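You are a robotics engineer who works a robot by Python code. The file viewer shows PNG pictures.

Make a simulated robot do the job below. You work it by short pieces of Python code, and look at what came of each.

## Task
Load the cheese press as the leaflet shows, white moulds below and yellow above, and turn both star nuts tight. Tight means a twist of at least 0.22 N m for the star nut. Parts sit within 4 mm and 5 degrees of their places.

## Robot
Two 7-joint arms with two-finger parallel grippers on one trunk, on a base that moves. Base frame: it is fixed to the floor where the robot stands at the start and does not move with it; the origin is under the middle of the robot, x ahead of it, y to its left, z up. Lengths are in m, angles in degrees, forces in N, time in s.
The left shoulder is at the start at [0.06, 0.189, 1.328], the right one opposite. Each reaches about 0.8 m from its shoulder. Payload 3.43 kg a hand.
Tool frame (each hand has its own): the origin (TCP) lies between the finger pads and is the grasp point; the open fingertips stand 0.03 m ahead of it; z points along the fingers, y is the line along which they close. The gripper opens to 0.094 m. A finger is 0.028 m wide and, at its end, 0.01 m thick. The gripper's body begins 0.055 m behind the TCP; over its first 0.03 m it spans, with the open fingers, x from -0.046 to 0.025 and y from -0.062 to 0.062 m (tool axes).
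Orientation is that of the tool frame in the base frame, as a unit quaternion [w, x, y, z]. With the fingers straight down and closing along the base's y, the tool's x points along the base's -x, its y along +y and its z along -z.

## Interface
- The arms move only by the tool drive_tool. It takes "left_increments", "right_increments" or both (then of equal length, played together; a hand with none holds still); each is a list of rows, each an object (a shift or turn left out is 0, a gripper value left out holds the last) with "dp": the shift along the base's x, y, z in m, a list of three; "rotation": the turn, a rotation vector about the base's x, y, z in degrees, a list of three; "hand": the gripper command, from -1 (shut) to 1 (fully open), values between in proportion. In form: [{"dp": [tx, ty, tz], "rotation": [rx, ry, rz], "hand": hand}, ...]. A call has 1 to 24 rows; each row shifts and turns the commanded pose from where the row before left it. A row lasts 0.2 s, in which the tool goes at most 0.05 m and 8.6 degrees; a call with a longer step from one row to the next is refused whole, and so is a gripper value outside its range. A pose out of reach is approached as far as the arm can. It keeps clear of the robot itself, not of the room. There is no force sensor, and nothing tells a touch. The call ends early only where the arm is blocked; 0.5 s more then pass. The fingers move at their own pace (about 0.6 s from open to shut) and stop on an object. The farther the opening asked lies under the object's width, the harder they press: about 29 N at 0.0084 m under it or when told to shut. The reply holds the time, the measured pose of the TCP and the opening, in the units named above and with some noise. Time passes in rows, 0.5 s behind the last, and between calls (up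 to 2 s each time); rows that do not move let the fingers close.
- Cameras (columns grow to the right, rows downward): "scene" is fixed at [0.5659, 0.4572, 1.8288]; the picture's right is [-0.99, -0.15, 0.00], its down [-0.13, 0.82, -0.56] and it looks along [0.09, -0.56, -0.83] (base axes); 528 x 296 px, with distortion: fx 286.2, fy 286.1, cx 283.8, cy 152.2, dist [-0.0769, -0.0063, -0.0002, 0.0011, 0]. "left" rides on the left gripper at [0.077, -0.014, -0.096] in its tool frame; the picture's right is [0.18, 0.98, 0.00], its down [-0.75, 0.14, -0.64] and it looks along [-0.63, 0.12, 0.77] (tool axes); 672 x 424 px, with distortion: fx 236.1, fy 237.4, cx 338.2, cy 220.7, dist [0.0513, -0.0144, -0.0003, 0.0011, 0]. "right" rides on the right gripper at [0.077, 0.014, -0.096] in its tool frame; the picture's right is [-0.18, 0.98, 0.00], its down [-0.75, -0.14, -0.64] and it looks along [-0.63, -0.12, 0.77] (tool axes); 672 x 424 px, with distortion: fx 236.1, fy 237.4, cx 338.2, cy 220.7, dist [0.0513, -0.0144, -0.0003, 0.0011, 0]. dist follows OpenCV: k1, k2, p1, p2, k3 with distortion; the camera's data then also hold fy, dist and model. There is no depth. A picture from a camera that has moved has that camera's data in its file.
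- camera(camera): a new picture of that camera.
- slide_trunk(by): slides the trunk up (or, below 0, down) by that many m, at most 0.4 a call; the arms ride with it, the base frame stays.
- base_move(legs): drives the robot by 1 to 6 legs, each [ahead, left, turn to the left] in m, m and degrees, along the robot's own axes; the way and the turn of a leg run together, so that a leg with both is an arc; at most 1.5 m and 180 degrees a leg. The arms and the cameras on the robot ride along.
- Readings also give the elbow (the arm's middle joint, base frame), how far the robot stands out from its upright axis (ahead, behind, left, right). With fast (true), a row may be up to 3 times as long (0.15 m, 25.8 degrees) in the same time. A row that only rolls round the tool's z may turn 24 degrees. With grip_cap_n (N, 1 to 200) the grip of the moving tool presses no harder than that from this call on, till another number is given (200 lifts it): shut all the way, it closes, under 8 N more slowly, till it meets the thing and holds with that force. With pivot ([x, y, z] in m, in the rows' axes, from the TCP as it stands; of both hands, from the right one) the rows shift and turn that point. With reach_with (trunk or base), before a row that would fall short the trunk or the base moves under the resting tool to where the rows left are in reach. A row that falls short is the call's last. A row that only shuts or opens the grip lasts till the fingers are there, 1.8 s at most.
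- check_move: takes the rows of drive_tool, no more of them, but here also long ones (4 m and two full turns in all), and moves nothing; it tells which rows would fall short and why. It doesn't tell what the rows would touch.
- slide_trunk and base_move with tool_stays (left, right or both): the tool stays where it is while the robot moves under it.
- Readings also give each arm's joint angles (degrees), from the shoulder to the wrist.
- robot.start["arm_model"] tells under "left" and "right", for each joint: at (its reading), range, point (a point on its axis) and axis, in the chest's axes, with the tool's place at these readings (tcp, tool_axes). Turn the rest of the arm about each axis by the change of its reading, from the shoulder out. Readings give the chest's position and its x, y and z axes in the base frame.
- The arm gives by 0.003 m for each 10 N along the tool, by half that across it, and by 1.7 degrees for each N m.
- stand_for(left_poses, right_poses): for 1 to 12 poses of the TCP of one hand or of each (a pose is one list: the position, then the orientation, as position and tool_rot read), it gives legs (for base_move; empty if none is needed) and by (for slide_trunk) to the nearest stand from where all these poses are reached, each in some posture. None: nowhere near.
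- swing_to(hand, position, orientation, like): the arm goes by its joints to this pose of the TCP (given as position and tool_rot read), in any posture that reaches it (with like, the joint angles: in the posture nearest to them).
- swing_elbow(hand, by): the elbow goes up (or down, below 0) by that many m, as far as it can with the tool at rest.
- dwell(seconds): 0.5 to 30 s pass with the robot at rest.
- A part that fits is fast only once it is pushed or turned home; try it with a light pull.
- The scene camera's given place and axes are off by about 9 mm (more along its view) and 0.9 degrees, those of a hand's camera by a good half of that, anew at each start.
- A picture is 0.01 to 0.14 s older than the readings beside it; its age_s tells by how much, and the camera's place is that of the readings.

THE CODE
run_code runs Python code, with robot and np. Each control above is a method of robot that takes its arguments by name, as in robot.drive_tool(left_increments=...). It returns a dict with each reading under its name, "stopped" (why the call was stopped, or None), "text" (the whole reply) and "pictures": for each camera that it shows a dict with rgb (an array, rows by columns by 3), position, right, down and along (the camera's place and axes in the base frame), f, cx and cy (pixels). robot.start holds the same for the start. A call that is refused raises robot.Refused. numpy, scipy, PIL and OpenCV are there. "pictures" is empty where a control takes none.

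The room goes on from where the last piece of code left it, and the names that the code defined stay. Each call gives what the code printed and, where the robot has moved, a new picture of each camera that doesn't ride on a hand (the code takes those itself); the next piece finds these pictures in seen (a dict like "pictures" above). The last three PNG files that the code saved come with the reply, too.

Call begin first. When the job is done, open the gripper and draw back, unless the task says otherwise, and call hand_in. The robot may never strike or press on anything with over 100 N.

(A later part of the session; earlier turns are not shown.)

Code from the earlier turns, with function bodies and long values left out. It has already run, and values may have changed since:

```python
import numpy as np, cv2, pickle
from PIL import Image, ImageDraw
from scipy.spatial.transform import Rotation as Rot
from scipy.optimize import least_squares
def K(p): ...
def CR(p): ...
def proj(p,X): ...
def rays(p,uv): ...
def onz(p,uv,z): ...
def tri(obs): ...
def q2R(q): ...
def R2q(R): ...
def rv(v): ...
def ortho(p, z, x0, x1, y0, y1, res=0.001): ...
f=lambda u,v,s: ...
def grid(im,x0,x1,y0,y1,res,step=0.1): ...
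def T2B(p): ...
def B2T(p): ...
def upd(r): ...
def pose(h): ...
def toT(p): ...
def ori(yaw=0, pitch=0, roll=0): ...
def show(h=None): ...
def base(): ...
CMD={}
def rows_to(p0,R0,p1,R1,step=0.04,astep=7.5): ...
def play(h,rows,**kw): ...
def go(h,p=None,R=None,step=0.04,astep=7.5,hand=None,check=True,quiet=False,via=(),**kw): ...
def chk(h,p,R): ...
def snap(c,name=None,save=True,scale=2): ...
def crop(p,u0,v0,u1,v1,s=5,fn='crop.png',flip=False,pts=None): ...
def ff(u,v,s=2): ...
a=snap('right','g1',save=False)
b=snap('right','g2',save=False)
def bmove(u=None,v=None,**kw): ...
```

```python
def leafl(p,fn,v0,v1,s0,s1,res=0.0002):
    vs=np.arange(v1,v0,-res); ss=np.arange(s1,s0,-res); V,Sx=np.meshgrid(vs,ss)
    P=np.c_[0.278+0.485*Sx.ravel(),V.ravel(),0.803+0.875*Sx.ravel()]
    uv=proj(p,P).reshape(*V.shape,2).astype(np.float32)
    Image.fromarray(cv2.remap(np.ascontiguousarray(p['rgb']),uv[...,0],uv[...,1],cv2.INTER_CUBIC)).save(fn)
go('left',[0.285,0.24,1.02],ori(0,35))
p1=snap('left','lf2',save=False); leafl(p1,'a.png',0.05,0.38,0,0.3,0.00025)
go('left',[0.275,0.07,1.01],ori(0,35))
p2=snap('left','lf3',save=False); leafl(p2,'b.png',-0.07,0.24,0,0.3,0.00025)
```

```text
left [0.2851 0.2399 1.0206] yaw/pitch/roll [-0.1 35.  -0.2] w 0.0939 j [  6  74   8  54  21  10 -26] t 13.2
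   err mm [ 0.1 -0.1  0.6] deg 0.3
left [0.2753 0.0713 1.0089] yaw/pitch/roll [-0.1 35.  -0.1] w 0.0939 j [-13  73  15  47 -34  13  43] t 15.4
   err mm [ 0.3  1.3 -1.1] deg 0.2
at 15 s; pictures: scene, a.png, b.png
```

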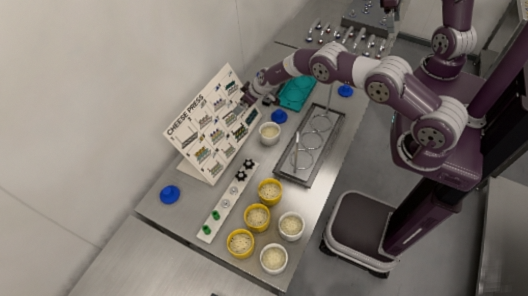

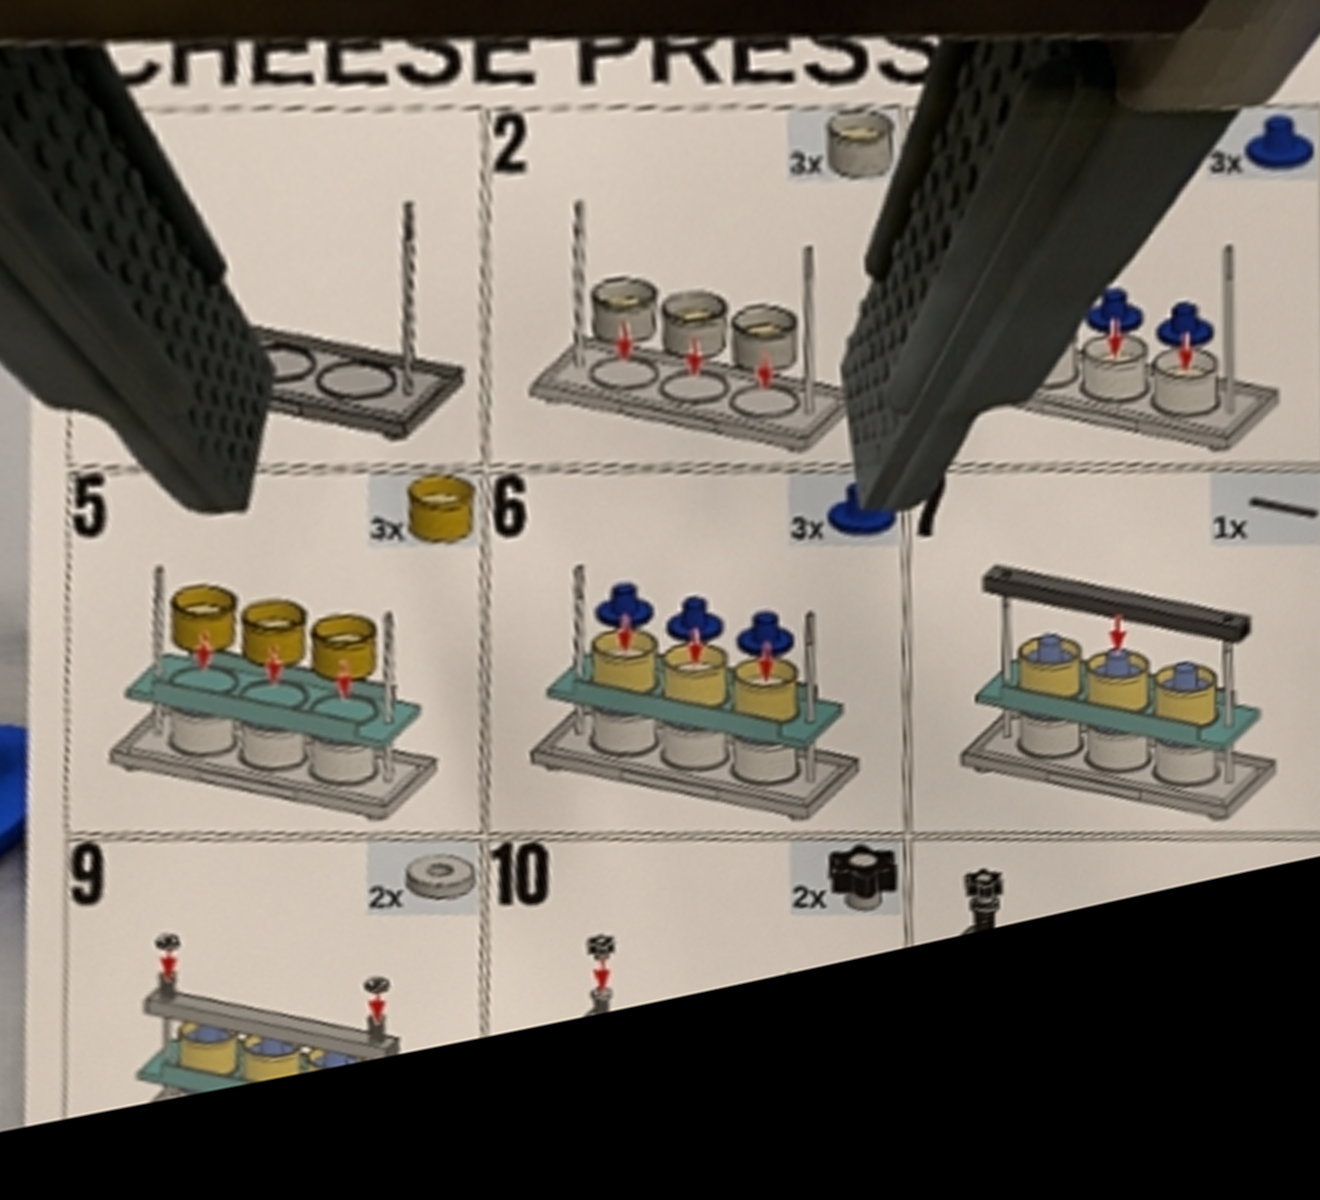

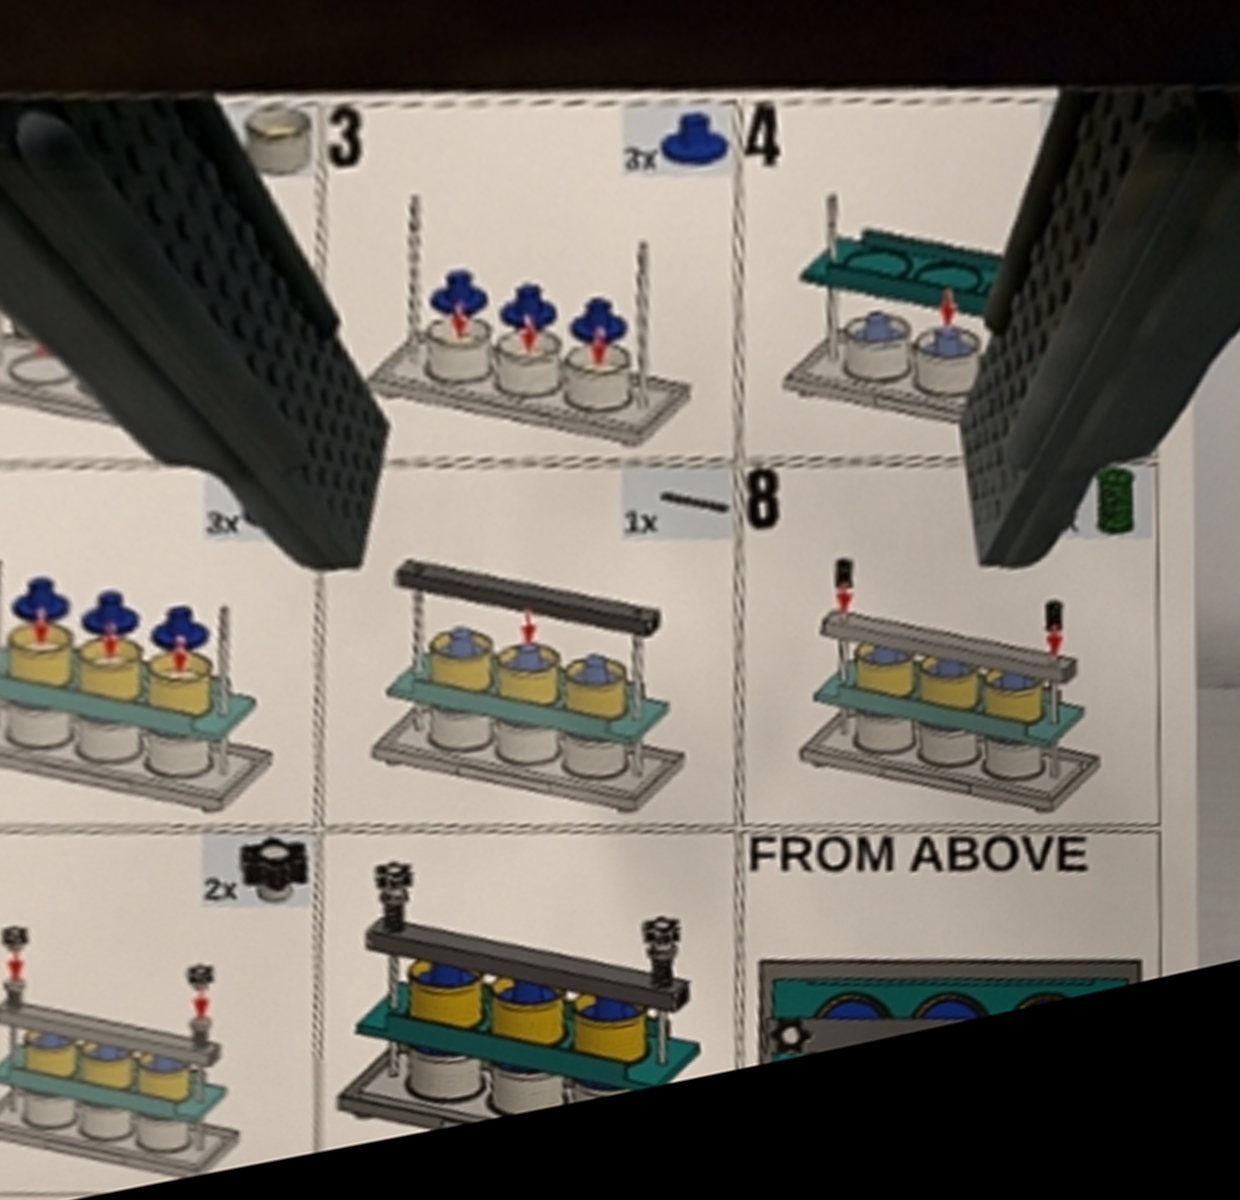

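```python
go('left',[0.255,0.08,1.0],ori(0,18))
p3=snap('left','lf4',save=False); leafl(p3,'a.png',-0.07,0.26,0,0.2,0.00025)
crop(p3,0,0,672,424,2,'b.png',flip=True)
ims=[]
for i in range(8):
    r=upd(robot.dwell(seconds=0.5)); q=robot.camera(camera='left')['pictures']['left']
    g=cv2.cvtColor(q['rgb'],cv2.COLOR_RGB2GRAY).astype(np.float32)[20:260,270:400]; ims.append(g)
    print(r['left_position'],r['left_tool_rot'],q['position'],q['along'],r['chest position'],np.round(cv2.phaseCorrelate(ims[0].copy(),g.copy())[0],2))
```

```text
left [0.2532 0.081  0.9992] yaw/pitch/roll [-0.1 17.8 -0.1] w 0.0939 j [-11  84  -1  43  -5  36  15] t 16.5
   err mm [-1.8  1.  -0.8] deg 0.3
[0.8194, -0.2948, 1.0004] [0.154, 0.147, 0.977, -0.023] [ 0.715  -0.2769  1.0679] [ 0.8339 -0.1363 -0.5348] [0.1541, -0.1761, 1.3272] [0.5 0. ]
[0.8193, -0.2948, 1.0005] [0.156, 0.149, 0.976, -0.025] [ 0.715  -0.2769  1.0679] [ 0.834  -0.1362 -0.5346] [0.154, -0.1761, 1.3272] [ 0.5  -0.05]
[0.8194, -0.2948, 1.0004] [0.156, 0.149, 0.976, -0.025] [ 0.715  -0.2769  1.0679] [ 0.834  -0.1362 -0.5346] [0.1541, -0.1761, 1.3272] [ 0.48 -0.02]
[0.8194, -0.2948, 1.0004] [0.156, 0.149, 0.976, -0.025] [ 0.715  -0.277   1.0679] [ 0.834  -0.1362 -0.5346] [0.1541, -0.1761, 1.3272] [ 0.49 -0.02]
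[0.8194, -0.2948, 1.0004] [0.156, 0.149, 0.976, -0.025] [ 0.715  -0.277   1.0679] [ 0.834  -0.1362 -0.5346] [0.1541, -0.1761, 1.3272] [ 0.48 -0.03]
[0.8194, -0.2947, 1.0004] [0.156, 0.149, 0.976, -0.025] [ 0.715  -0.2769  1.0679] [ 0.834  -0.1362 -0.5346] [0.1541, -0.1761, 1.3272] [ 0.47 -0.02]
[0.8194, -0.2948, 1.0004] [0.156, 0.149, 0.976, -0.025] [ 0.715  -0.277   1.0679] [ 0.834  -0.1362 -0.5346] [0.1541, -0.1761, 1.3272] [ 0.48 -0.02]
[0.8194, -0.2948, 1.0004] [0.156, 0.149, 0.976, -0.025] [ 0.715  -0.277   1.0679] [ 0.834  -0.1362 -0.5346] [0.1541, -0.1761, 1.3272] [ 0.48 -0.02]
at 21 s; pictures: scene, a.png, b.png
```

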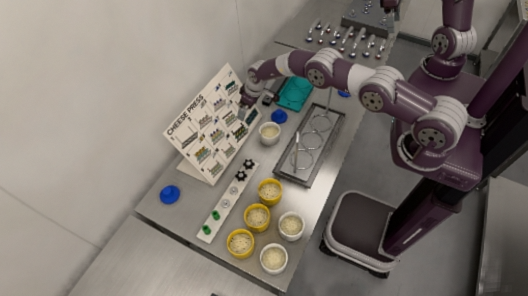

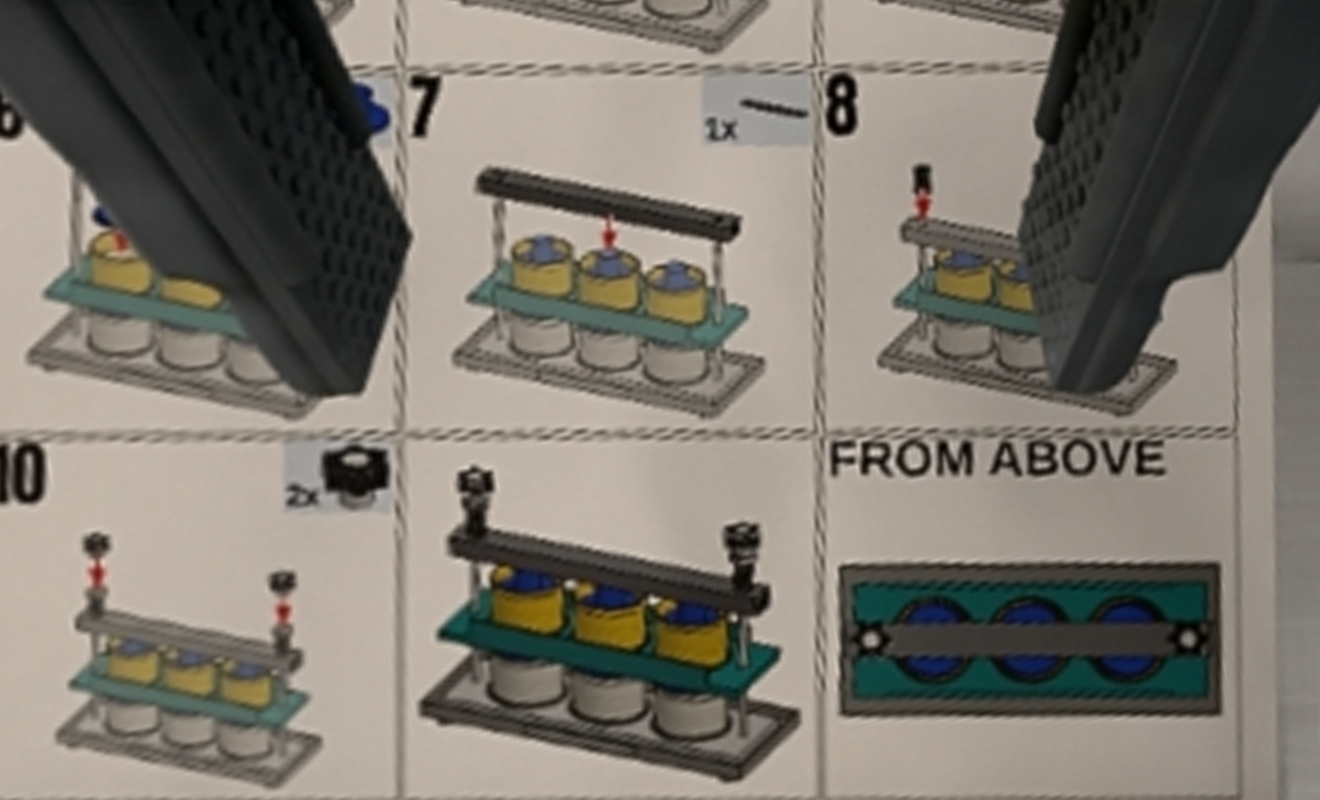

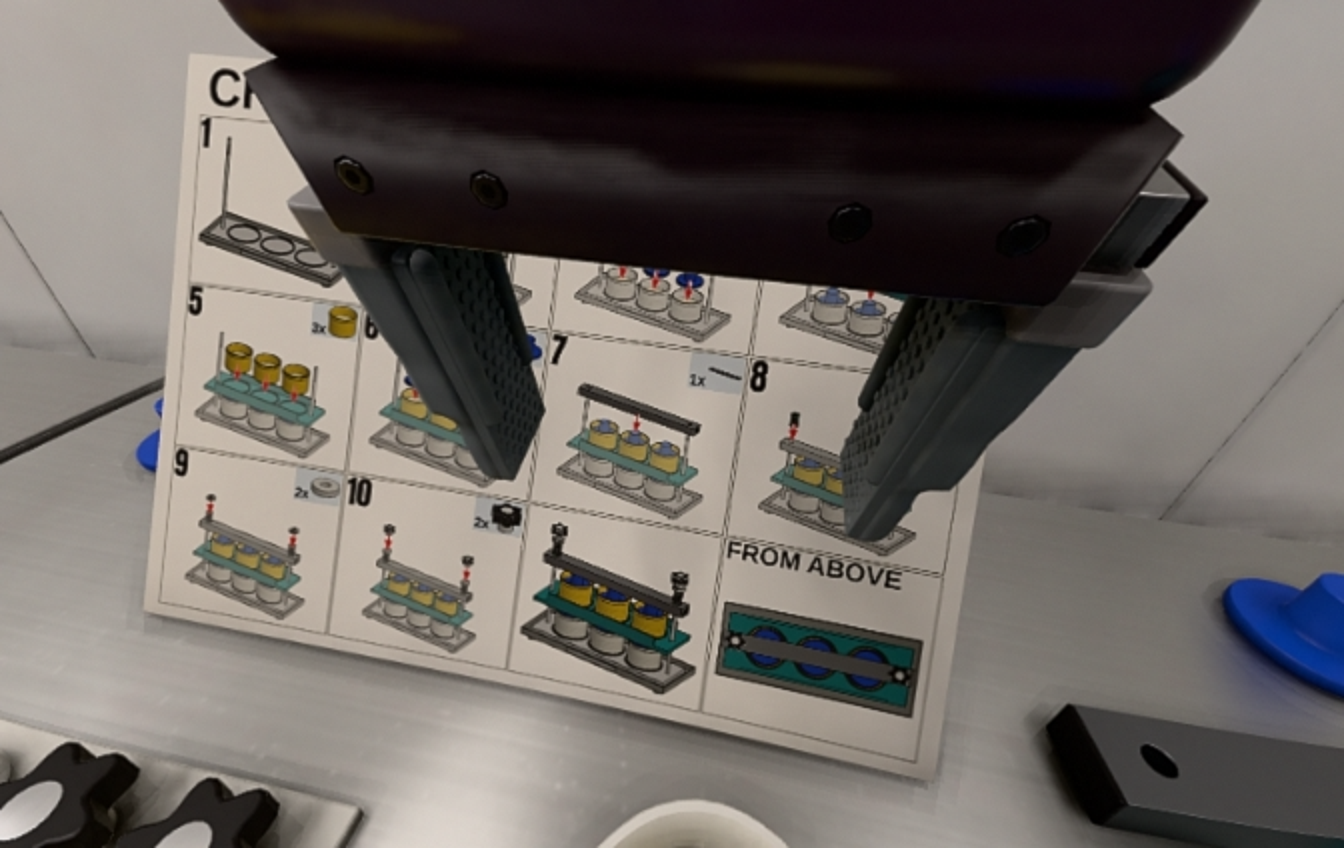

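```python
def still(c,name=None,t=0.8,save=False):
    upd(robot.dwell(seconds=t)); return snap(c,name,save=save)
calL=[still('left','cL0')]
views=[([0.22,0.16,1.06],(0,20,0)),([0.20,0.27,1.07],(-35,20,0)),([0.20,0.05,1.07],(35,20,0)),([0.2,0.14,1.13],(0,5,0)),([0.2,0.12,1.12],(-10,20,20)),([0.2,0.22,1.12],(10,20,-20)),([0.24,0.18,1.05],(0,40,0)),([0.13,0.18,1.2],(0,15,0))]
for pp,o in views: print(chk('left',pp,ori(*o))[:150])
```

```text
every row is in reach
every row is in reach
every row is in reach
every row is in reach
every row is in reach
every row is in reach
every row is in reach
every row is in reach
at 21 s; pictures: scene
```

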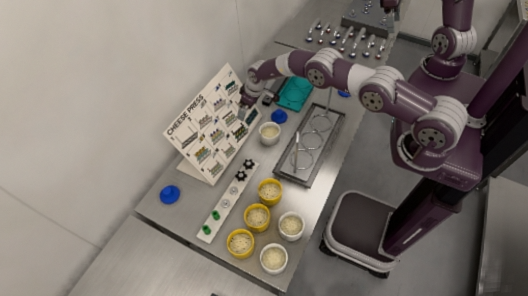

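```python
for i,(pp,o) in enumerate(views):
    go('left',pp,ori(*o),quiet=True); calL.append(still('left','cL%d'%(i+1)))
def sheet(ps,fn,cols=3,flip=True):
    rows=(len(ps)+cols-1)//cols; im=Image.new('RGB',(672*cols,424*rows))
    for i,p in enumerate(ps):
        a=Image.fromarray(p['rgb']); im.paste(a.rotate(180) if flip else a,(672*(i%cols),424*(i//cols)))
    im.save(fn)
sheet(calL,'a.png')
```

```text
left [0.1269 0.1783 1.2017] yaw/pitch/roll [-0.1 15.2 -0. ] w 0.0939 j [-1 35  3 97  0 30  1] t 41.7
   err mm [-3.1 -1.7  1.7] deg 0.2
at 43 s; pictures: scene
```

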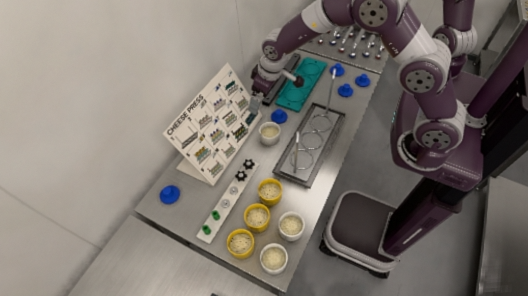

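View /workdir/runs/start0/a.png

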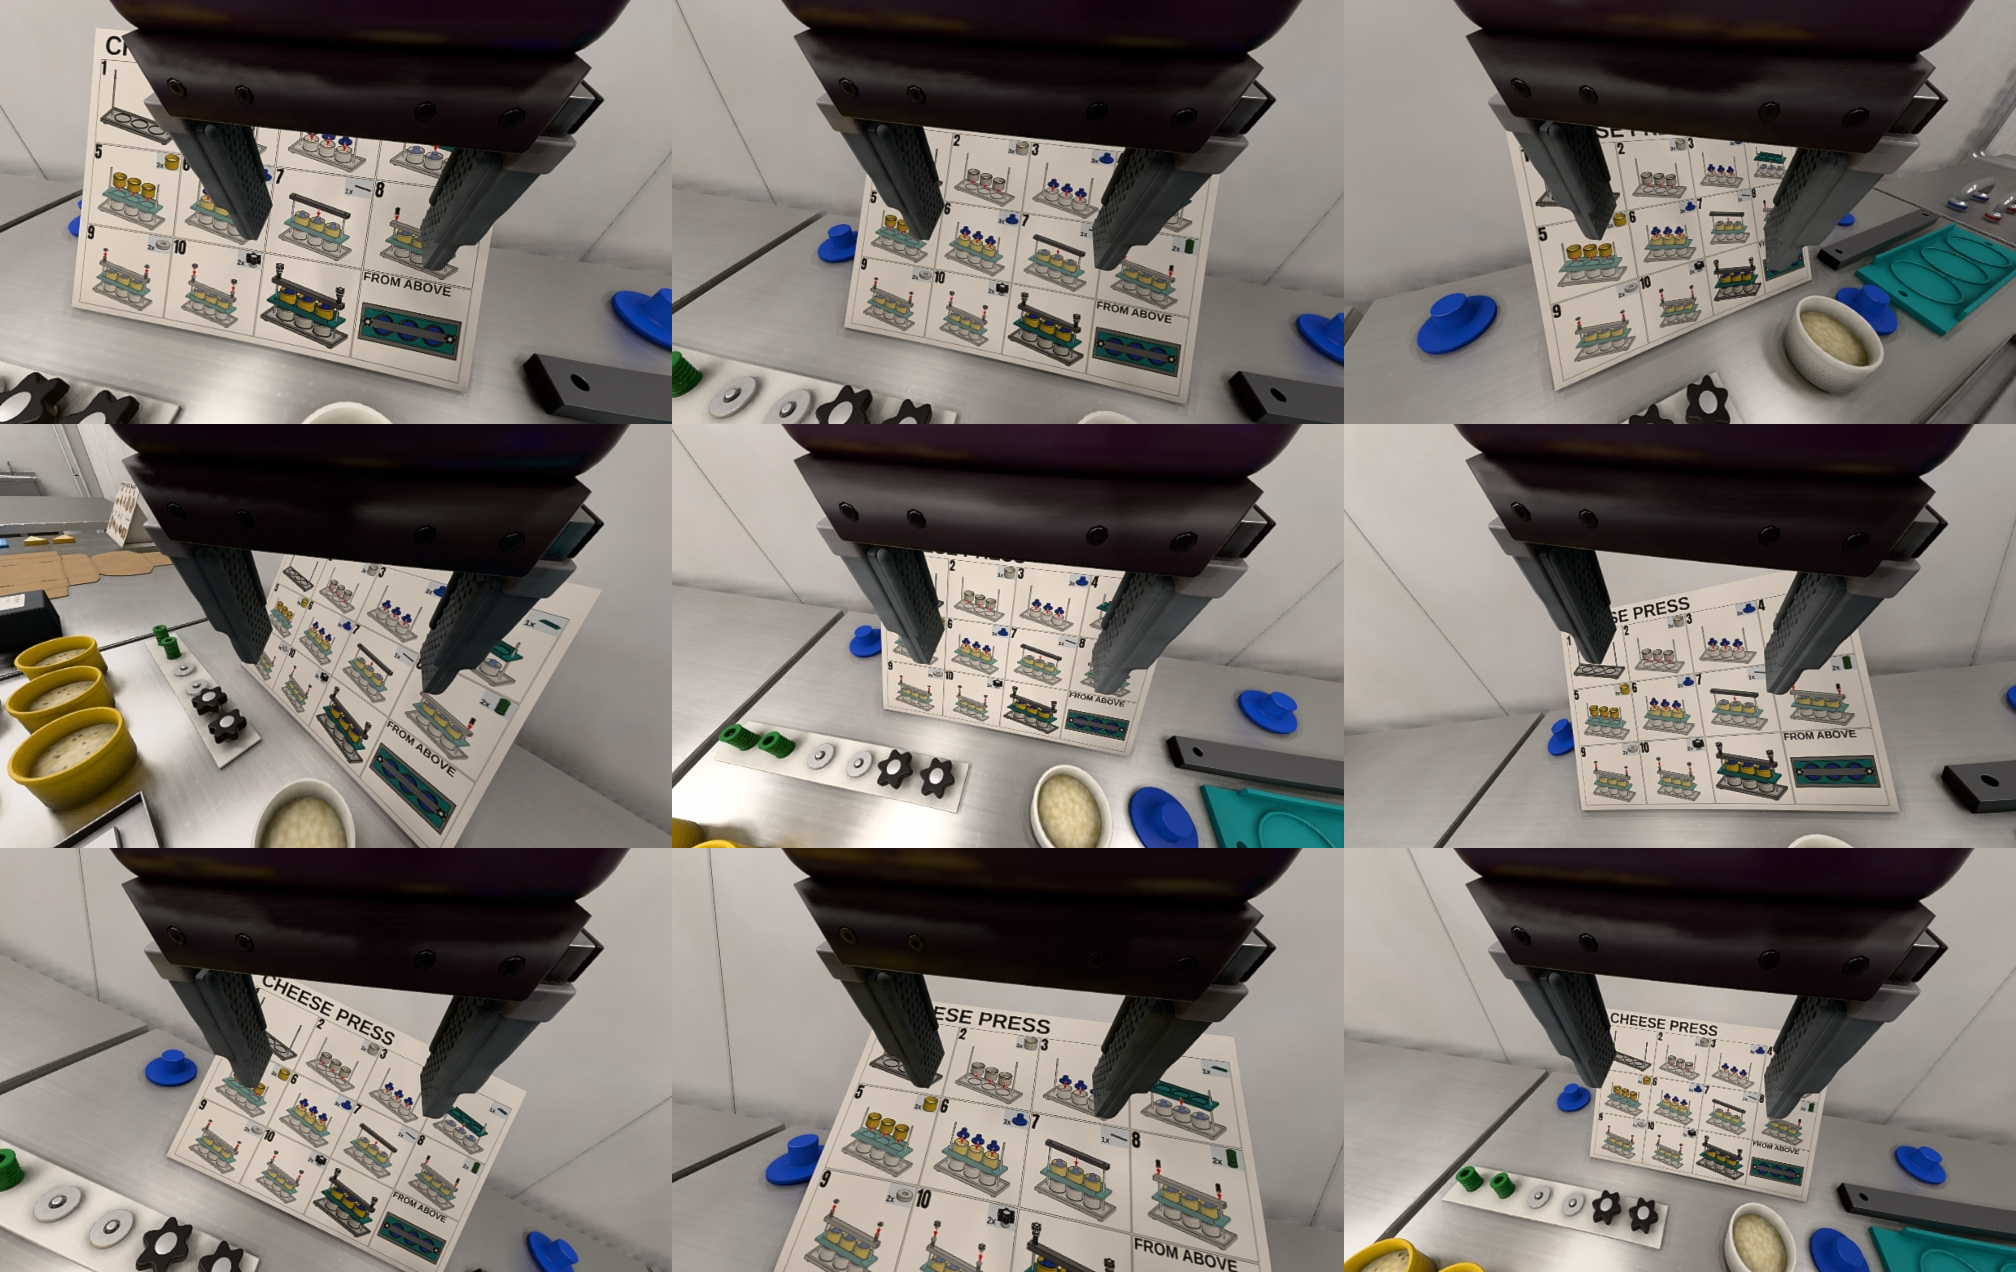

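```python
go('left',[-0.05,0.42,1.22],ori(0,0))
go('right',[0.05,-0.1,1.22],ori(10,10))
viewsR=[([0.13,0.08,1.2],(0,15,0)),([0.22,0.08,1.07],(0,20,0)),([0.18,0.18,1.12],(-25,20,0)),([0.20,0.0,1.07],(45,20,0)),([0.2,0.08,1.13],(10,5,0)),([0.2,0.06,1.12],(0,20,20)),([0.18,0.14,1.12],(25,20,-20)),([0.24,0.10,1.05],(10,40,0)),([0.24,0.04,1.01],(15,18,0))]
for pp,o in viewsR: print(chk('right',pp,ori(*o))[:150])
```

```text
left [-0.0517  0.4171  1.2194] yaw/pitch/roll [-0.2  0.1 -0.5] w 0.0939 j [ 37  24   5 107   1  44 -38] t 45.3
   err mm [-1.7 -2.9 -0.6] deg 0.5
right [ 0.0462 -0.1     1.22  ] yaw/pitch/roll [ 9.8 10.   0.1] w 0.094 j [-12  19  13 105  -1  33   3] t 48.7
   err mm [-3.8  0.  -0. ] deg 0.2
every row is in reach
every row is in reach
right hand would fall short: row 1 (row 1: joint 6 at its end (1 is at the shoulder); short by 0.056 m and 6.0 degrees; no clear posture reaches the l
every row is in reach
right hand would fall short: row 1 (row 1: joint 6 at its end (1 is at the shoulder); short by 0.053 m and 1.0 degrees; no clear posture reaches the l
every row is in reach
every row is in reach
every row is in reach
every row is in reach
at 49 s; pictures: scene
```

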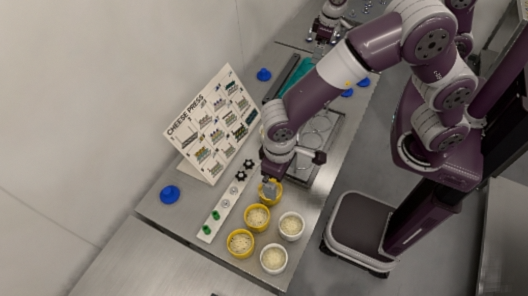

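```python
viewsR[2]=([0.17,0.10,1.13],(-20,25,0)); viewsR[4]=([0.16,0.02,1.15],(15,10,0))
calR=[]
for i,(pp,o) in enumerate(viewsR):
    t=chk('right',pp,ori(*o))
    if not t.startswith('every'): print(i,t[:120]); continue
    go('right',pp,ori(*o),quiet=True); calR.append(still('right','cR%d'%i))
def sheet(ps,fn,cols=3,flip=True,maxw=1500):
    rows=(len(ps)+cols-1)//cols; im=Image.new('RGB',(672*cols,424*rows))
    for i,p in enumerate(ps):
        a=Image.fromarray(p['rgb']); im.paste(a.rotate(180) if flip else a,(672*(i%cols),424*(i//cols)))
    if im.width>maxw: im=im.resize((maxw,im.height*maxw//im.width),Image.LANCZOS)
    im.save(fn)
go('right',[0.12,-0.1,1.2],ori(10,10))
sheet(calR,'a.png')
```

```text
right [0.1712 0.0989 1.1265] yaw/pitch/roll [-20.2  25.1   0.1] w 0.094 j [-35  62   7  54 -29  46  74] t 54.2
   err mm [ 1.2 -1.1 -3.5] deg 0.2
right [ 0.1217 -0.0985  1.1978] yaw/pitch/roll [ 9.7 10.1 -0.1] w 0.094 j [-10  39  -1  94   0  38   1] t 71.3
   err mm [ 1.7  1.5 -2.2] deg 0.4
at 71 s; pictures: scene, a.png
```

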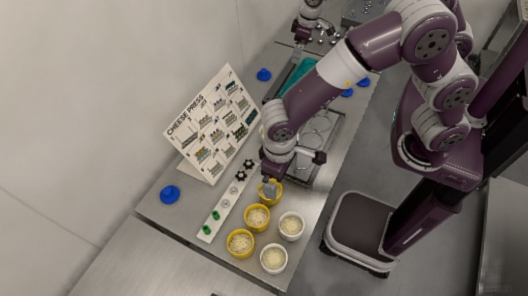

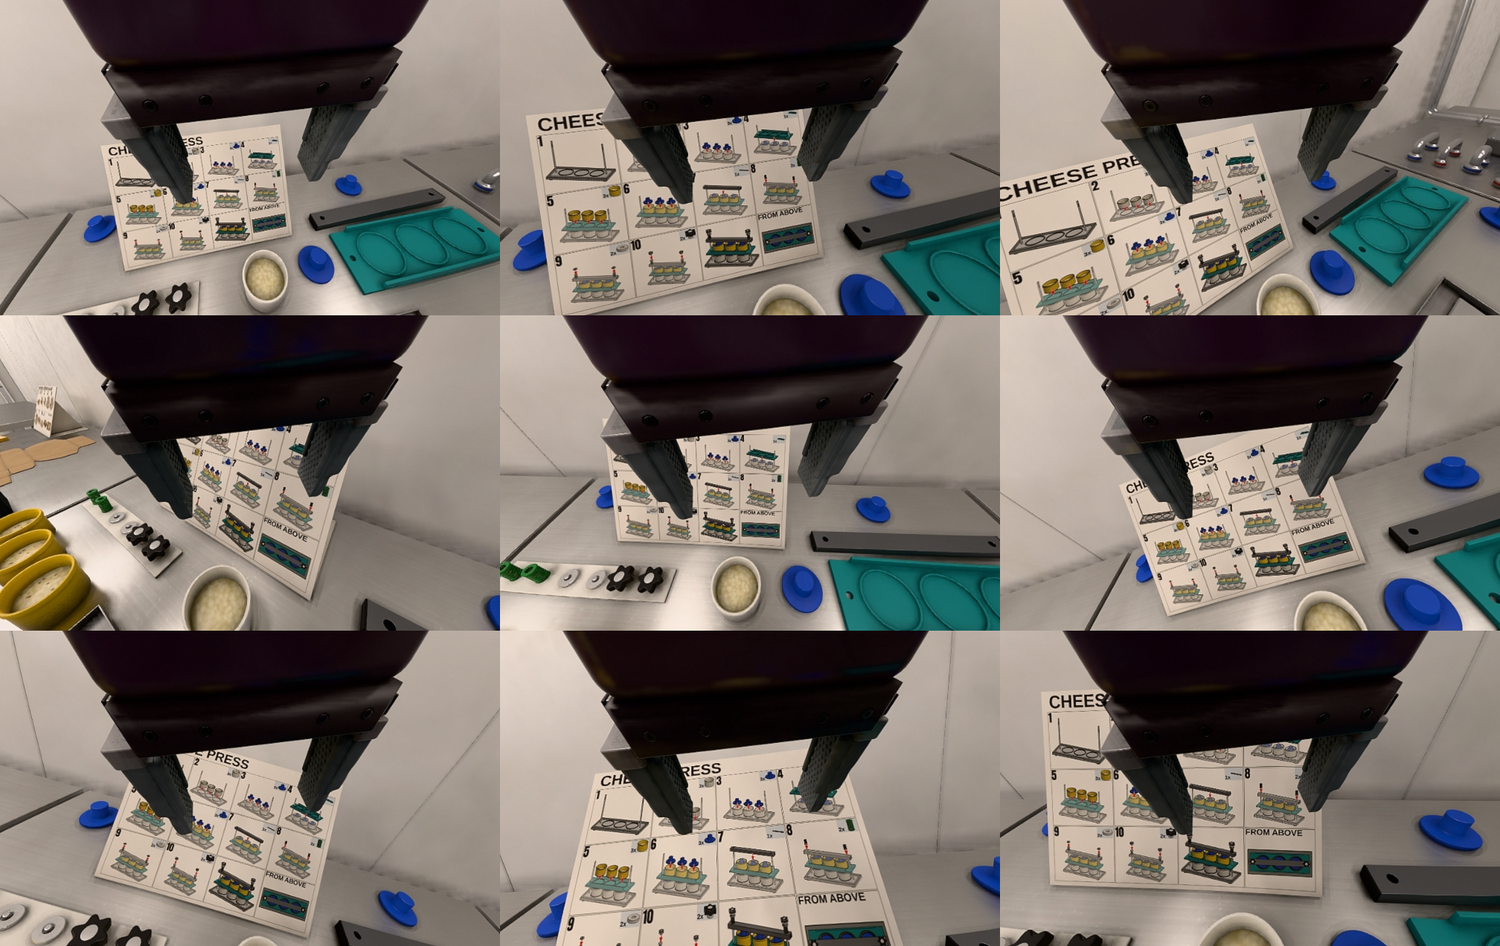

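```python
def gmask(ps):
    g=np.stack([p['rgb'].astype(float).mean(2) for p in ps]); m=(np.percentile(g,80,axis=0)<100).astype(np.uint8)
    m=cv2.morphologyEx(m,cv2.MORPH_CLOSE,np.ones((9,9))); return cv2.dilate(m,np.ones((9,9)))
GM={'left':gmask(calL),'right':gmask(calR)}
Image.fromarray(np.hstack([GM['left'],GM['right']])*255).save('b.png')
COR={'left':np.zeros(6),'right':np.zeros(6),'scene':np.zeros(6)}
def cor(p,c=None):
    c=COR[p['cam']] if c is None else c
    q=dict(p); R=CR(p); q['position']=p['position']+R@c[:3]; R2=R@Rot.from_rotvec(c[3:6]).as_matrix()
    q['right'],q['down'],q['along']=R2.T; return q
allv=calL+calR
PL=np.zeros(3)
def planeP(v,s,pl):
    n=np.array([-0.875,0,0.485]); off=pl[0]+pl[1]*(v-0.16)+pl[2]*(s-0.15)
    return np.c_[0.278+0.485*s,v,0.803+0.875*s]+off[:,None]*n
res=0.0005
vs=np.arange(0.385,-0.07,-res); ss=np.arange(0.32,-0.02,-res); V,Sx=np.meshgrid(vs,ss)
def match():
    P=planeP(V.ravel(),Sx.ravel(),PL); rect=[];ok=[]
    for p in allv:
        uv=proj(cor(p),P).reshape(*V.shape,2).astype(np.float32)
        g=cv2.cvtColor(p['rgb'],cv2.COLOR_RGB2GRAY).astype(np.float32)
        rect.append(cv2.GaussianBlur(cv2.remap(g,uv[...,0],uv[...,1],cv2.INTER_CUBIC),(0,0),1.5))
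        ok.append(cv2.remap(1-GM[p['cam']],uv[...,0],uv[...,1],cv2.INTER_NEAREST))
    obs=[];pts=[];H=28;SR=22
    for i in range(70,len(ss)-70,36):
        for j in range(70,len(vs)-70,36):
            vis=[k for k in range(len(allv)) if ok[k][i-H-10:i+H+11,j-H-10:j+H+11].all()]
            if len(vis)<5: continue
            X=P[i*len(vs)+j]; k0=min(vis,key=lambda k:np.linalg.norm(allv[k]['position']-X))
            t=rect[k0][i-H:i+H+1,j-H:j+H+1]
            gx,gy=np.gradient(t); ev=np.linalg.eigvalsh([[np.mean(gx*gx),np.mean(gx*gy)],[np.mean(gx*gy),np.mean(gy*gy)]])
            if ev[0]<8: continue
            oo=[]
            for k in vis:
                m=cv2.matchTemplate(rect[k][i-H-SR:i+H+SR+1,j-H-SR:j+H+SR+1],t,cv2.TM_CCOEFF_NORMED)
                y,x=np.unravel_index(m.argmax(),m.shape)
                if m[y,x]<0.85 or min(x,y)==0 or max(x,y)==2*SR: continue
                dx=0.5*(m[y,x-1]-m[y,x+1])/(m[y,x-1]-2*m[y,x]+m[y,x+1]); dy=0.5*(m[y-1,x]-m[y+1,x])/(m[y-1,x]-2*m[y,x]+m[y+1,x])
                Xk=planeP(np.array([vs[j]-(x+dx-SR)*res]),np.array([ss[i]-(y+dy-SR)*res]),PL)
                oo.append((k,len(pts),*proj(cor(allv[k]),Xk)[0]))
            if len(oo)>=4: obs+=oo; pts.append((vs[j],ss[i]))
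    return np.array(obs),np.array(pts)
def solve(obs,pts):
    ks=obs[:,0].astype(int); js=obs[:,1].astype(int)
    def fun(x):
        X=planeP(x[15::2],x[16::2],x[12:15]); r=np.zeros((len(obs),2))
        for k,p in enumerate(allv):
            m=ks==k
            if m.any(): r[m]=proj(cor(p,x[:6] if p['cam']=='left' else x[6:12]),X[js[m]])-obs[m,2:]
        return r.ravel()
    x0=np.r_[COR['left'],COR['right'],PL,pts.ravel()]
    s=least_squares(fun,x0,loss='soft_l1',f_scale=0.3,x_scale=0.001,max_nfev=25)
    r=s.fun.reshape(-1,2); print(len(obs),len(pts),'rms0',np.sqrt(np.mean(fun(x0)**2)),'rms',np.sqrt(np.mean(r**2)),'med',np.median(abs(r)))
    return s.x,r,ks
for it in range(2):
    obs,pts=match(); x,r,ks=solve(obs,pts); COR['left']=x[:6];COR['right']=x[6:12];PL=x[12:15]
    for h in('left','right'): print(h,COR[h][:3]*1000,np.degrees(COR[h][3:]))
    print(PL)
for k in range(len(allv)): print(k,(ks==k).sum(),r[ks==k].mean(0),r[ks==k].std(0))
```

```text
2566 223 rms0 2.1383348456156943 rms 0.5194089064411348 med 0.24458748019386434
left [ 4.5413 -0.7808  3.1111] [ 0.308  -0.0641  0.5474]
right [ 2.9451 -0.3323 -6.1237] [-0.2596 -0.3472  0.1489]
[ 0.0058 -0.0044 -0.0147]
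2584 229 rms0 0.5652125548036799 rms 0.5049476282314802 med 0.24103660732481558
left [ 4.5383 -0.7754  3.1574] [ 0.3082 -0.0608  0.5453]
right [ 2.957  -0.2701 -6.0764] [-0.2527 -0.3491  0.1436]
[ 0.0058 -0.0048 -0.0148]
0 106 [-0.0578  0.336 ] [0.2336 0.1506]
1 125 [1.1462 0.048 ] [0.1773 0.1354]
2 133 [ 0.0197 -0.3751] [0.0913 0.2587]
3 143 [-0.5849 -0.2133] [0.2757 0.136 ]
4 124 [-1.0056  0.3354] [0.0971 0.1695]
5 176 [-0.1924 -0.2425] [0.2304 0.0993]
6 171 [ 0.02   -0.1504] [0.1562 0.1268]
7 138 [0.1217 0.0593] [0.1595 0.1119]
8 173 [0.3922 0.5215] [0.1123 0.0811]
9 176 [-0.0956 -0.1144] [0.1023 0.0879]
10 159 [-0.5927  0.0359] [0.4356 0.2082]
11 164 [-0.361  -0.0441] [0.1491 0.1495]
12 110 [ 0.5244 -0.3541] [0.0823 0.1617]
13 125 [0.8645 0.1219] [0.2273 0.099 ]
14 168 [0.7621 0.0578] [0.1421 0.1003]
15 151 [-0.5872  0.1451] [0.206  0.1448]
16 132 [-0.1485 -0.2797] [0.3325 0.2157]
17 110 [1.5009 0.3813] [0.2732 0.2563]
at 71 s; pictures: b.png
```

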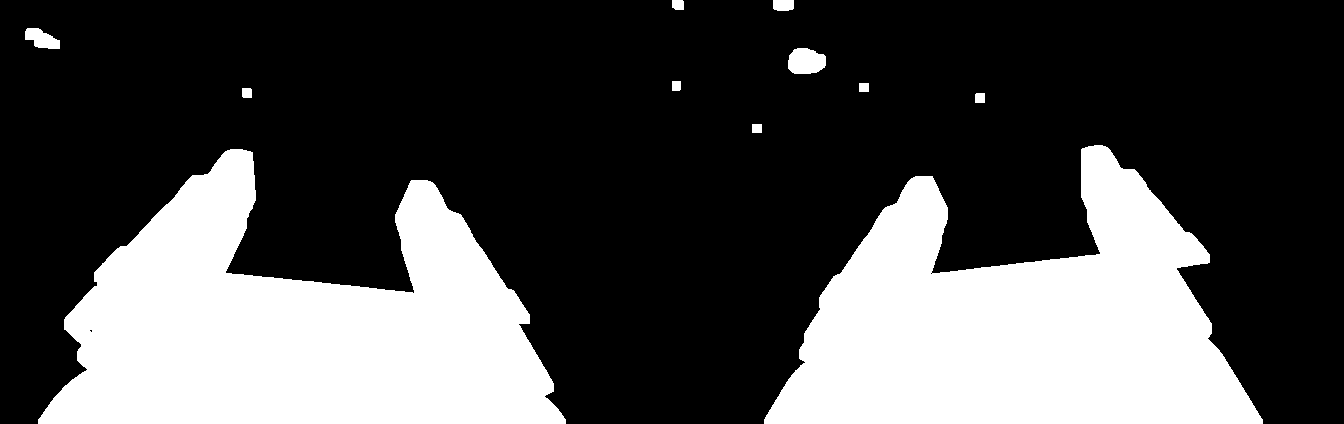

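```python
def toolcam(p):
    q=cor(p); R=p['R']; q['position']=R.T@(q['position']-p['tcp'])
    for k in('right','down','along'): q[k]=R.T@q[k]
    return q
TC={}
for h,cal in(('left',calL),('right',calR)):
    tc=[toolcam(p) for p in cal]; q=dict(tc[0])
    for k in('position','right','down','along'): q[k]=np.mean([t[k] for t in tc],0)
    TC[h]=q; print(h,q['position'],q['along'],q['right'],np.std([t['position'] for t in tc],0))
ims=[]
for h,cal in(('left',calL),('right',calR)):
    P=[[x,y,z] for y in(-0.047,0.047) for x in(-0.014,0,0.014) for z in(0.03,0.015,0)]
    ims.append(crop(cal[5],180,130,500,270,4,None,pts=proj(TC[h],P)))
im=Image.new('RGB',(1280,1120)); im.paste(ims[0],(0,0)); im.paste(ims[1],(0,560)); im.save('a.png')
```

```text
left [ 0.0778 -0.0096 -0.0939] [-0.6269  0.1171  0.7703] [ 0.1767  0.9842 -0.0058] [0.0005 0.0009 0.0005]
right [ 0.0794  0.0175 -0.1005] [-0.6325 -0.1251  0.7644] [-0.1903  0.9817  0.0032] [0.0008 0.0009 0.0008]
at 71 s; pictures: a.png
```

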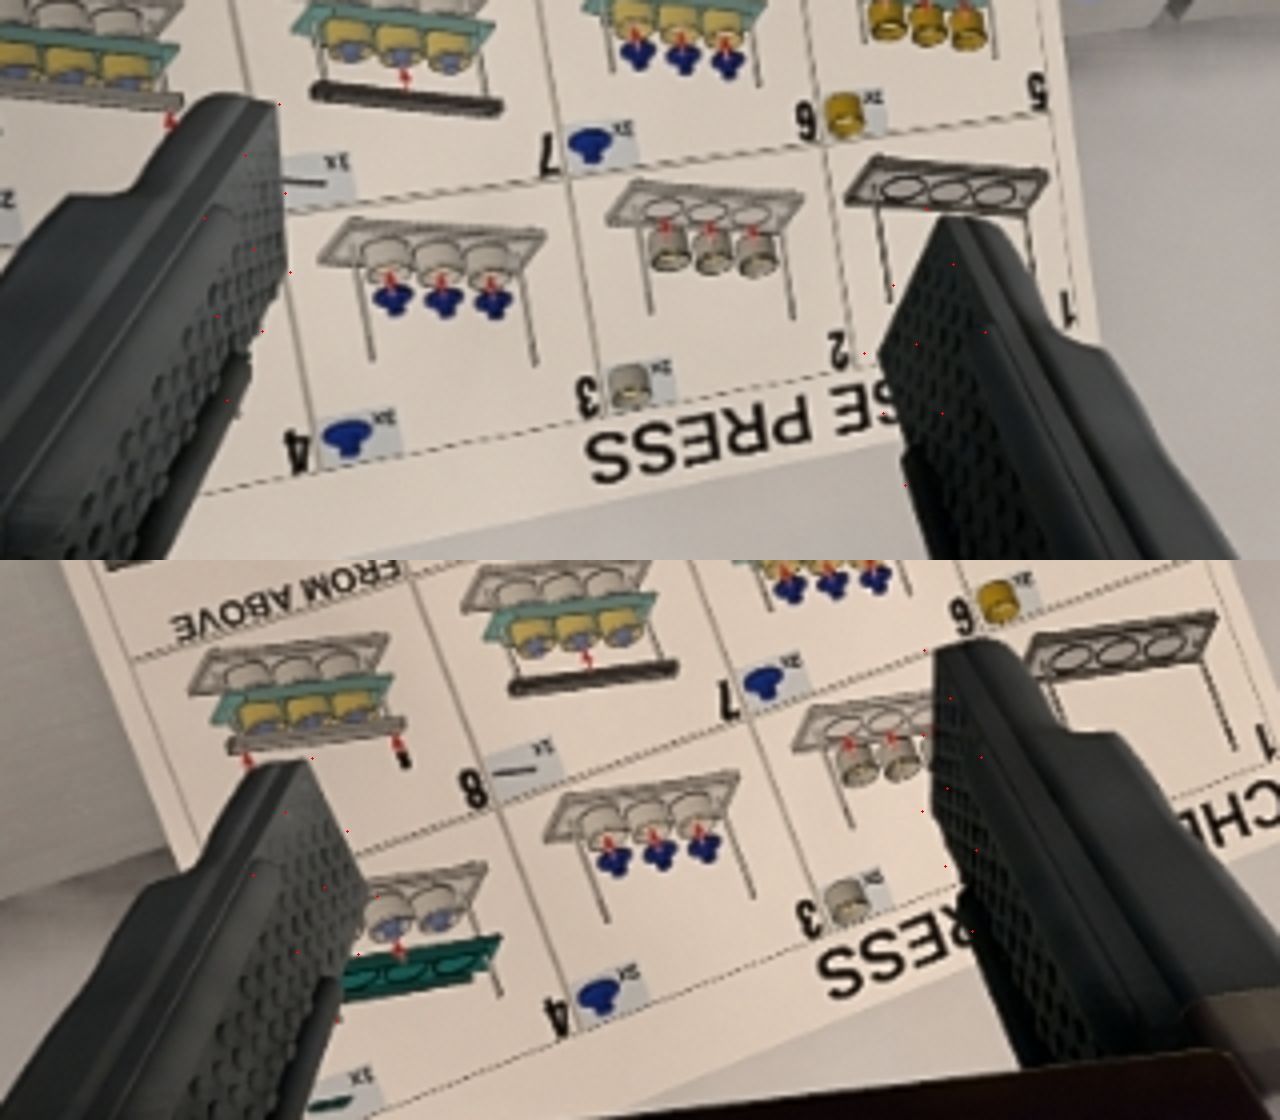

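```python
NOM={}
for h,cal,vv in(('left',calL,[([0.255,0.08,1.0],(0,18,0))]+views),('right',calR,viewsR)):
    ps=np.array([p['R'].T@(p['position']-p['tcp']) for p in cal]); Rs=Rot.from_matrix([p['R'].T@CR(p) for p in cal])
    NOM[h]=(np.median(ps,0),Rs.mean().as_matrix()); print(h,NOM[h][0])
    for p,(pp,o),a_ in zip(cal,vv,ps):
        R=CR(p)@NOM[h][1].T; t=p['position']-R@NOM[h][0]
        print(np.round((p['tcp']-pp)*1000,1),np.round((t-pp)*1000,1),np.round(Rot.from_matrix(p['R']@ori(*o).T).as_rotvec(degrees=True),2),np.round(Rot.from_matrix(R@ori(*o).T).as_rotvec(degrees=True),2))
for i in range(4):
    r=robot.dwell(seconds=0.5); print(r['right_position'],r['right_tool_rot'],r['left_position'],r['chest position'])
```

```text
left [ 0.0784 -0.0144 -0.0968]
[-0.9 -0.1  0.4] [-1.3  0.2  0. ] [-0.13 -0.18 -0.18] [-0.22 -0.01 -0.02]
[-2.1 -1.3  0.3] [-2.  -1.9  0.7] [-0.31  0.02 -0.27] [-0.4  -0.01 -0.23]
[-1.   0.8  0.8] [-1.5 -0.3  0. ] [-0.23  0.36 -0.17] [-0.17  0.19 -0.16]
[-2.  -1.2 -0.3] [-3.4  0.1 -0.1] [ 0.04 -0.16 -0.4 ] [ 0.06 -0.09 -0.46]
[-2.4 -1.8  0.4] [-2.5 -0.3  0.2] [-0.14 -0.12 -0.19] [-0.12 -0.07 -0.19]
[-2.2 -0.2 -0.1] [-1.3 -0.8  0.5] [-0.02  0.17 -0.  ] [ 0.    0.01 -0.04]
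[-1.7  0.8  0.5] [-1.2  0.4  0.3] [ 0.01 -0.06 -0.34] [ 0.04 -0.08 -0.29]
[-0.9 -1.5  0.2] [-1.6 -1.8  0.4] [-0.12  0.1  -0.35] [-0.19  0.09 -0.51]
[-4.  -2.1  1.2] [-3.1 -2.2  0.8] [-0.12 -0.25 -0.11] [-0.11 -0.17 -0.17]
right [ 0.076   0.0138 -0.0958]
[-1.7  0.5 -0.9] [-1.7  1.5 -0.9] [-0.07 -0.01  0.13] [-0.05 -0.04  0.06]
[-0.2  0.1 -2.4] [-1.9  0.9 -1. ] [-0.04 -0.17 -0.33] [-0.01 -0.17 -0.29]
[ 1.6 -1.  -3.4] [ 1.  -0.5 -3.2] [-0.07 -0.13 -0.23] [ 0.   -0.07 -0.08]
[-2.  -0.1 -2.1] [-0.6  0.2 -0.6] [ 0.03  0.12 -0.3 ] [ 0.09 -0.06 -0.17]
[-0.3 -0.1 -1.4] [ 0.4 -1.2 -1.5] [ 0.3  -0.25 -0.31] [ 0.19 -0.17 -0.28]
[-0.8 -0.  -1. ] [-0.1 -1.4 -0.8] [ 0.05 -0.06  0.13] [ 0.05 -0.01  0.05]
[-0.7 -1.6 -0.2] [-0.1  0.3 -0.5] [ 0.21 -0.07 -0.29] [ 0.27 -0.02 -0.31]
[ 2.2 -1.2  0.4] [ 1.7 -1.4  0. ] [ 0.27 -0.15  0.2 ] [ 0.33 -0.27  0.01]
[ 1.8 -1.2 -0.1] [ 1.9 -1.1 -1.3] [ 0.26 -0.36 -0.21] [ 0.24 -0.27 -0.17]
[0.6398, -0.4268, 1.1981] [0.087, 0.065, 0.994, -0.007] [0.6274, 0.1204, 1.2209] [0.1537, -0.1734, 1.3308]
[0.64, -0.4268, 1.198] [0.087, 0.065, 0.994, -0.007] [0.6276, 0.1204, 1.2209] [0.154, -0.1734, 1.3307]
[0.6402, -0.4268, 1.1979] [0.087, 0.065, 0.994, -0.007] [0.6278, 0.1204, 1.2208] [0.1542, -0.1734, 1.3307]
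[0.6401, -0.4268, 1.1979] [0.087, 0.065, 0.994, -0.007] [0.6277, 0.1204, 1.2208] [0.1541, -0.1734, 1.3307]
at 73 s; pictures: scene
```

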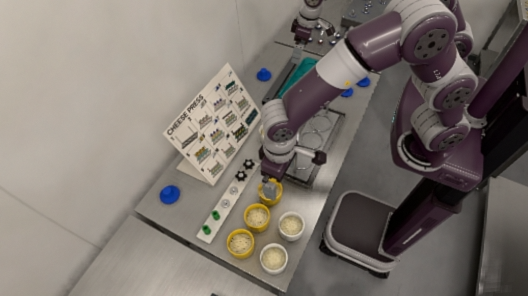

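```python
cmdv=[([0.255,0.08,1.0],(0,18,0))]+views+viewsR
orig=list(allv)
NOM={'left':(np.array([0.077,-0.014,-0.096]),NOM['left'][1]),'right':(np.array([0.077,0.014,-0.096]),NOM['right'][1])}
def variant(w):
    out=[]
    for p,(pp,o) in zip(orig,cmdv):
        n0,nR=NOM[p['cam']]
        R1=CR(p)@nR.T; t1=p['position']-R1@n0
        R=Rot.from_matrix([R1,p['R'],ori(*o)]).mean(weights=w).as_matrix(); t=w[0]*t1+w[1]*p['tcp']+w[2]*np.array(pp)
        q=dict(p); q['position']=t+R@n0; q['right'],q['down'],q['along']=(R@nR).T; out.append(q)
    return out
for w in([1,0,0],[0,1,0],[.5,.5,0],[0,0,1],[.4,.4,.2]):
    allv=variant(w); print(w,end=' '); x_,r,ks=solve(obs,pts)
    print('    ',x_[:3]*1000,np.degrees(x_[3:6]),x_[6:9]*1000,np.degrees(x_[9:12]))
allv=orig
```

```text
[1, 0, 0] 2584 229 rms0 0.5688539546408251 rms 0.5049476314946768 med 0.24103655381015443
     [ 4.5383 -0.7754  3.1574] [ 0.3082 -0.0608  0.5453] [ 2.957  -0.2701 -6.0764] [-0.2527 -0.3491  0.1436]
[0, 1, 0] 2584 229 rms0 0.9005895616452081 rms 0.41911608185535726 med 0.18661299758758787
     [ 3.5737 -0.4189  0.4618] [ 0.3145  0.1537 -0.2432] [ 2.9265  1.7421 -7.393 ] [-0.4313 -0.1786 -0.5697]
[0.5, 0.5, 0] 2584 229 rms0 0.5650158176778899 rms 0.30501245783164954 med 0.16442940790747684
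     [ 4.0809 -1.0086  1.7245] [0.2339 0.0444 0.1739] [ 2.6762  0.5408 -6.8759] [-0.371  -0.2268 -0.1904]
[0, 0, 1] 2584 229 rms0 1.6880910141361816 rms 0.6977515480868473 med 0.35024065928339354
     [ 3.1255 -2.8042  0.5555] [ 0.1677 -0.0545  0.1183] [ 0.6123  4.35   -1.4944] [ 0.3811  0.0241 -0.1179]
[0.4, 0.4, 0.2] 2584 229 rms0 0.6979126268940772 rms 0.2963536730784482 med 0.17070521125440763
     [ 3.6973 -1.1411  1.415 ] [0.2405 0.0512 0.1627] [ 2.0455  1.379  -5.8508] [-0.2292 -0.1526 -0.1748]
at 73 s; pictures: none, as the robot has not moved
```

```python
allv=variant([.5,.5,0]); x_,r,ks=solve(obs,pts); js=obs[:,1].astype(int)
g=lambda u,v:(180+(u+.5)/4-.5,130+(v+.5)/4-.5)
FE={'left':np.array([g(275,101),g(287,272),g(942,217),g(878,355),ff(1023,235),ff(850,223),ff(487,189),ff(352,174)]),
    'right':np.array([g(305,200),g(368,338),g(934,88),g(932,252),ff(986,222),ff(867,236),ff(553,270),ff(403,284)])}
def nomcam(h):
    q={k:v for k,v in (calL if h=='left' else calR)[0].items() if k!='rgb'}; q['position']=NOM[h][0]; q['right'],q['down'],q['along']=NOM[h][1].T; return q
nv=len(allv)
def fun(x,wg=1):
    gp=x[15:24]; pv=x[24:24+6*nv].reshape(nv,6); pp=x[24+6*nv:]
    X=planeP(pp[0::2],pp[1::2],x[12:15]); r=np.zeros((len(obs),2))
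    for k,p in enumerate(allv):
        m=ks==k; r[m]=proj(cor(cor(p,pv[k]),x[:6] if p['cam']=='left' else x[6:12]),X[js[m]])-obs[m,2:]
    a,w,zt,x1,y1,z1,x2,y2,z2=gp
    G=[[a,-w,zt],[-a,-w,zt],[a,w,zt],[-a,w,zt],[x1,-y1,z1],[x2,-y2,z2],[x2,y2,z2],[x1,y1,z1]]
    rg=np.r_[(proj(cor(nomcam('left'),x[:6]),G)-FE['left']).ravel(),(proj(cor(nomcam('right'),x[6:12]),G)-FE['right']).ravel()]
    return np.r_[r.ravel()/0.3,(pv/np.array([.00045]*3+[.0013]*3)).ravel(),(a-.014)/.001,(w-.0475)/.0007,(zt-.03)/.001,(x1-.025)/.003,(x2-.025)/.003,wg*rg/0.6]
for wg in(0.01,1):
    x0=np.r_[x_[:15],.014,.047,.03,.025,.045,-.06,.025,.025,-.06,np.zeros(6*nv),x_[15:]]
    s=least_squares(fun,x0,x_scale=0.001,max_nfev=20,args=(wg,)); xx=s.x
    C=np.sqrt(np.diag(np.linalg.inv(s.jac.T@s.jac)))
    print(xx[:3]*1000,np.degrees(xx[3:6]),xx[6:9]*1000,np.degrees(xx[9:12])); print(' sd',C[:3]*1000,np.degrees(C[3:6]))
    print(xx[15:24],'img rms',0.3*np.sqrt(np.mean(s.fun[:2*len(obs)]**2)),'view',np.sqrt(np.mean(s.fun[2*len(obs):2*len(obs)+6*nv]**2)));print(np.round(s.fun[-32:]*0.6/wg,1))
```

```text
2584 229 rms0 0.5650158176778899 rms 0.30501245783164954 med 0.16442940790747684
[ 4.4799 -1.0867  2.4001] [ 0.1426 -0.0494  0.2365] [ 3.7626  1.6336 -5.6446] [-0.2259 -0.3694 -0.0651]
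 sd [0.5193 0.5683 0.6373] [0.0613 0.0769 0.0807]
[ 0.014   0.0475  0.03    0.025   0.0389 -0.0658  0.025   0.0213 -0.0658] img rms 0.04293349931049585 view 0.5653770505449024
[-0.2 -1.5 -0.3 -1.7 -2.3 -2.9 -2.4 -1.1 -5.5  0.2 -4.1  0.6 -3.1  0.4 -2.4  0.3  0.4 -1.9  1.  -1.7 -2.6 -0.9 -2.5 -1.3 -1.7 -1.2 -2.6 -1.2 -4.  -0.9 -5.8
 -0.7]
[ 3.4393 -1.4939  2.4001] [0.1271 0.0341 0.241 ] [ 2.897   1.2852 -4.9863] [-0.2101 -0.2763 -0.0534]
 sd [0.1343 0.4134 0.5829] [0.0602 0.0576 0.0584]
[ 0.0138  0.0479  0.0288  0.0243  0.0394 -0.065   0.0244  0.0216 -0.065 ] img rms 0.04316157823442585 view 0.6326436007626037
[-0.1  0.3 -0.3 -0.4  0.1 -0.8 -0.1  0.5 -0.6  0.   0.2  0.3  0.1  0.   0.1 -0.1 -0.1 -0.1  0.5 -0.2  0.1  0.5 -0.2 -0.2  0.4 -0.1  0.  -0.3  0.2 -0.1 -0.5
  0.1]
at 73 s; pictures: none, as the robot has not moved
```

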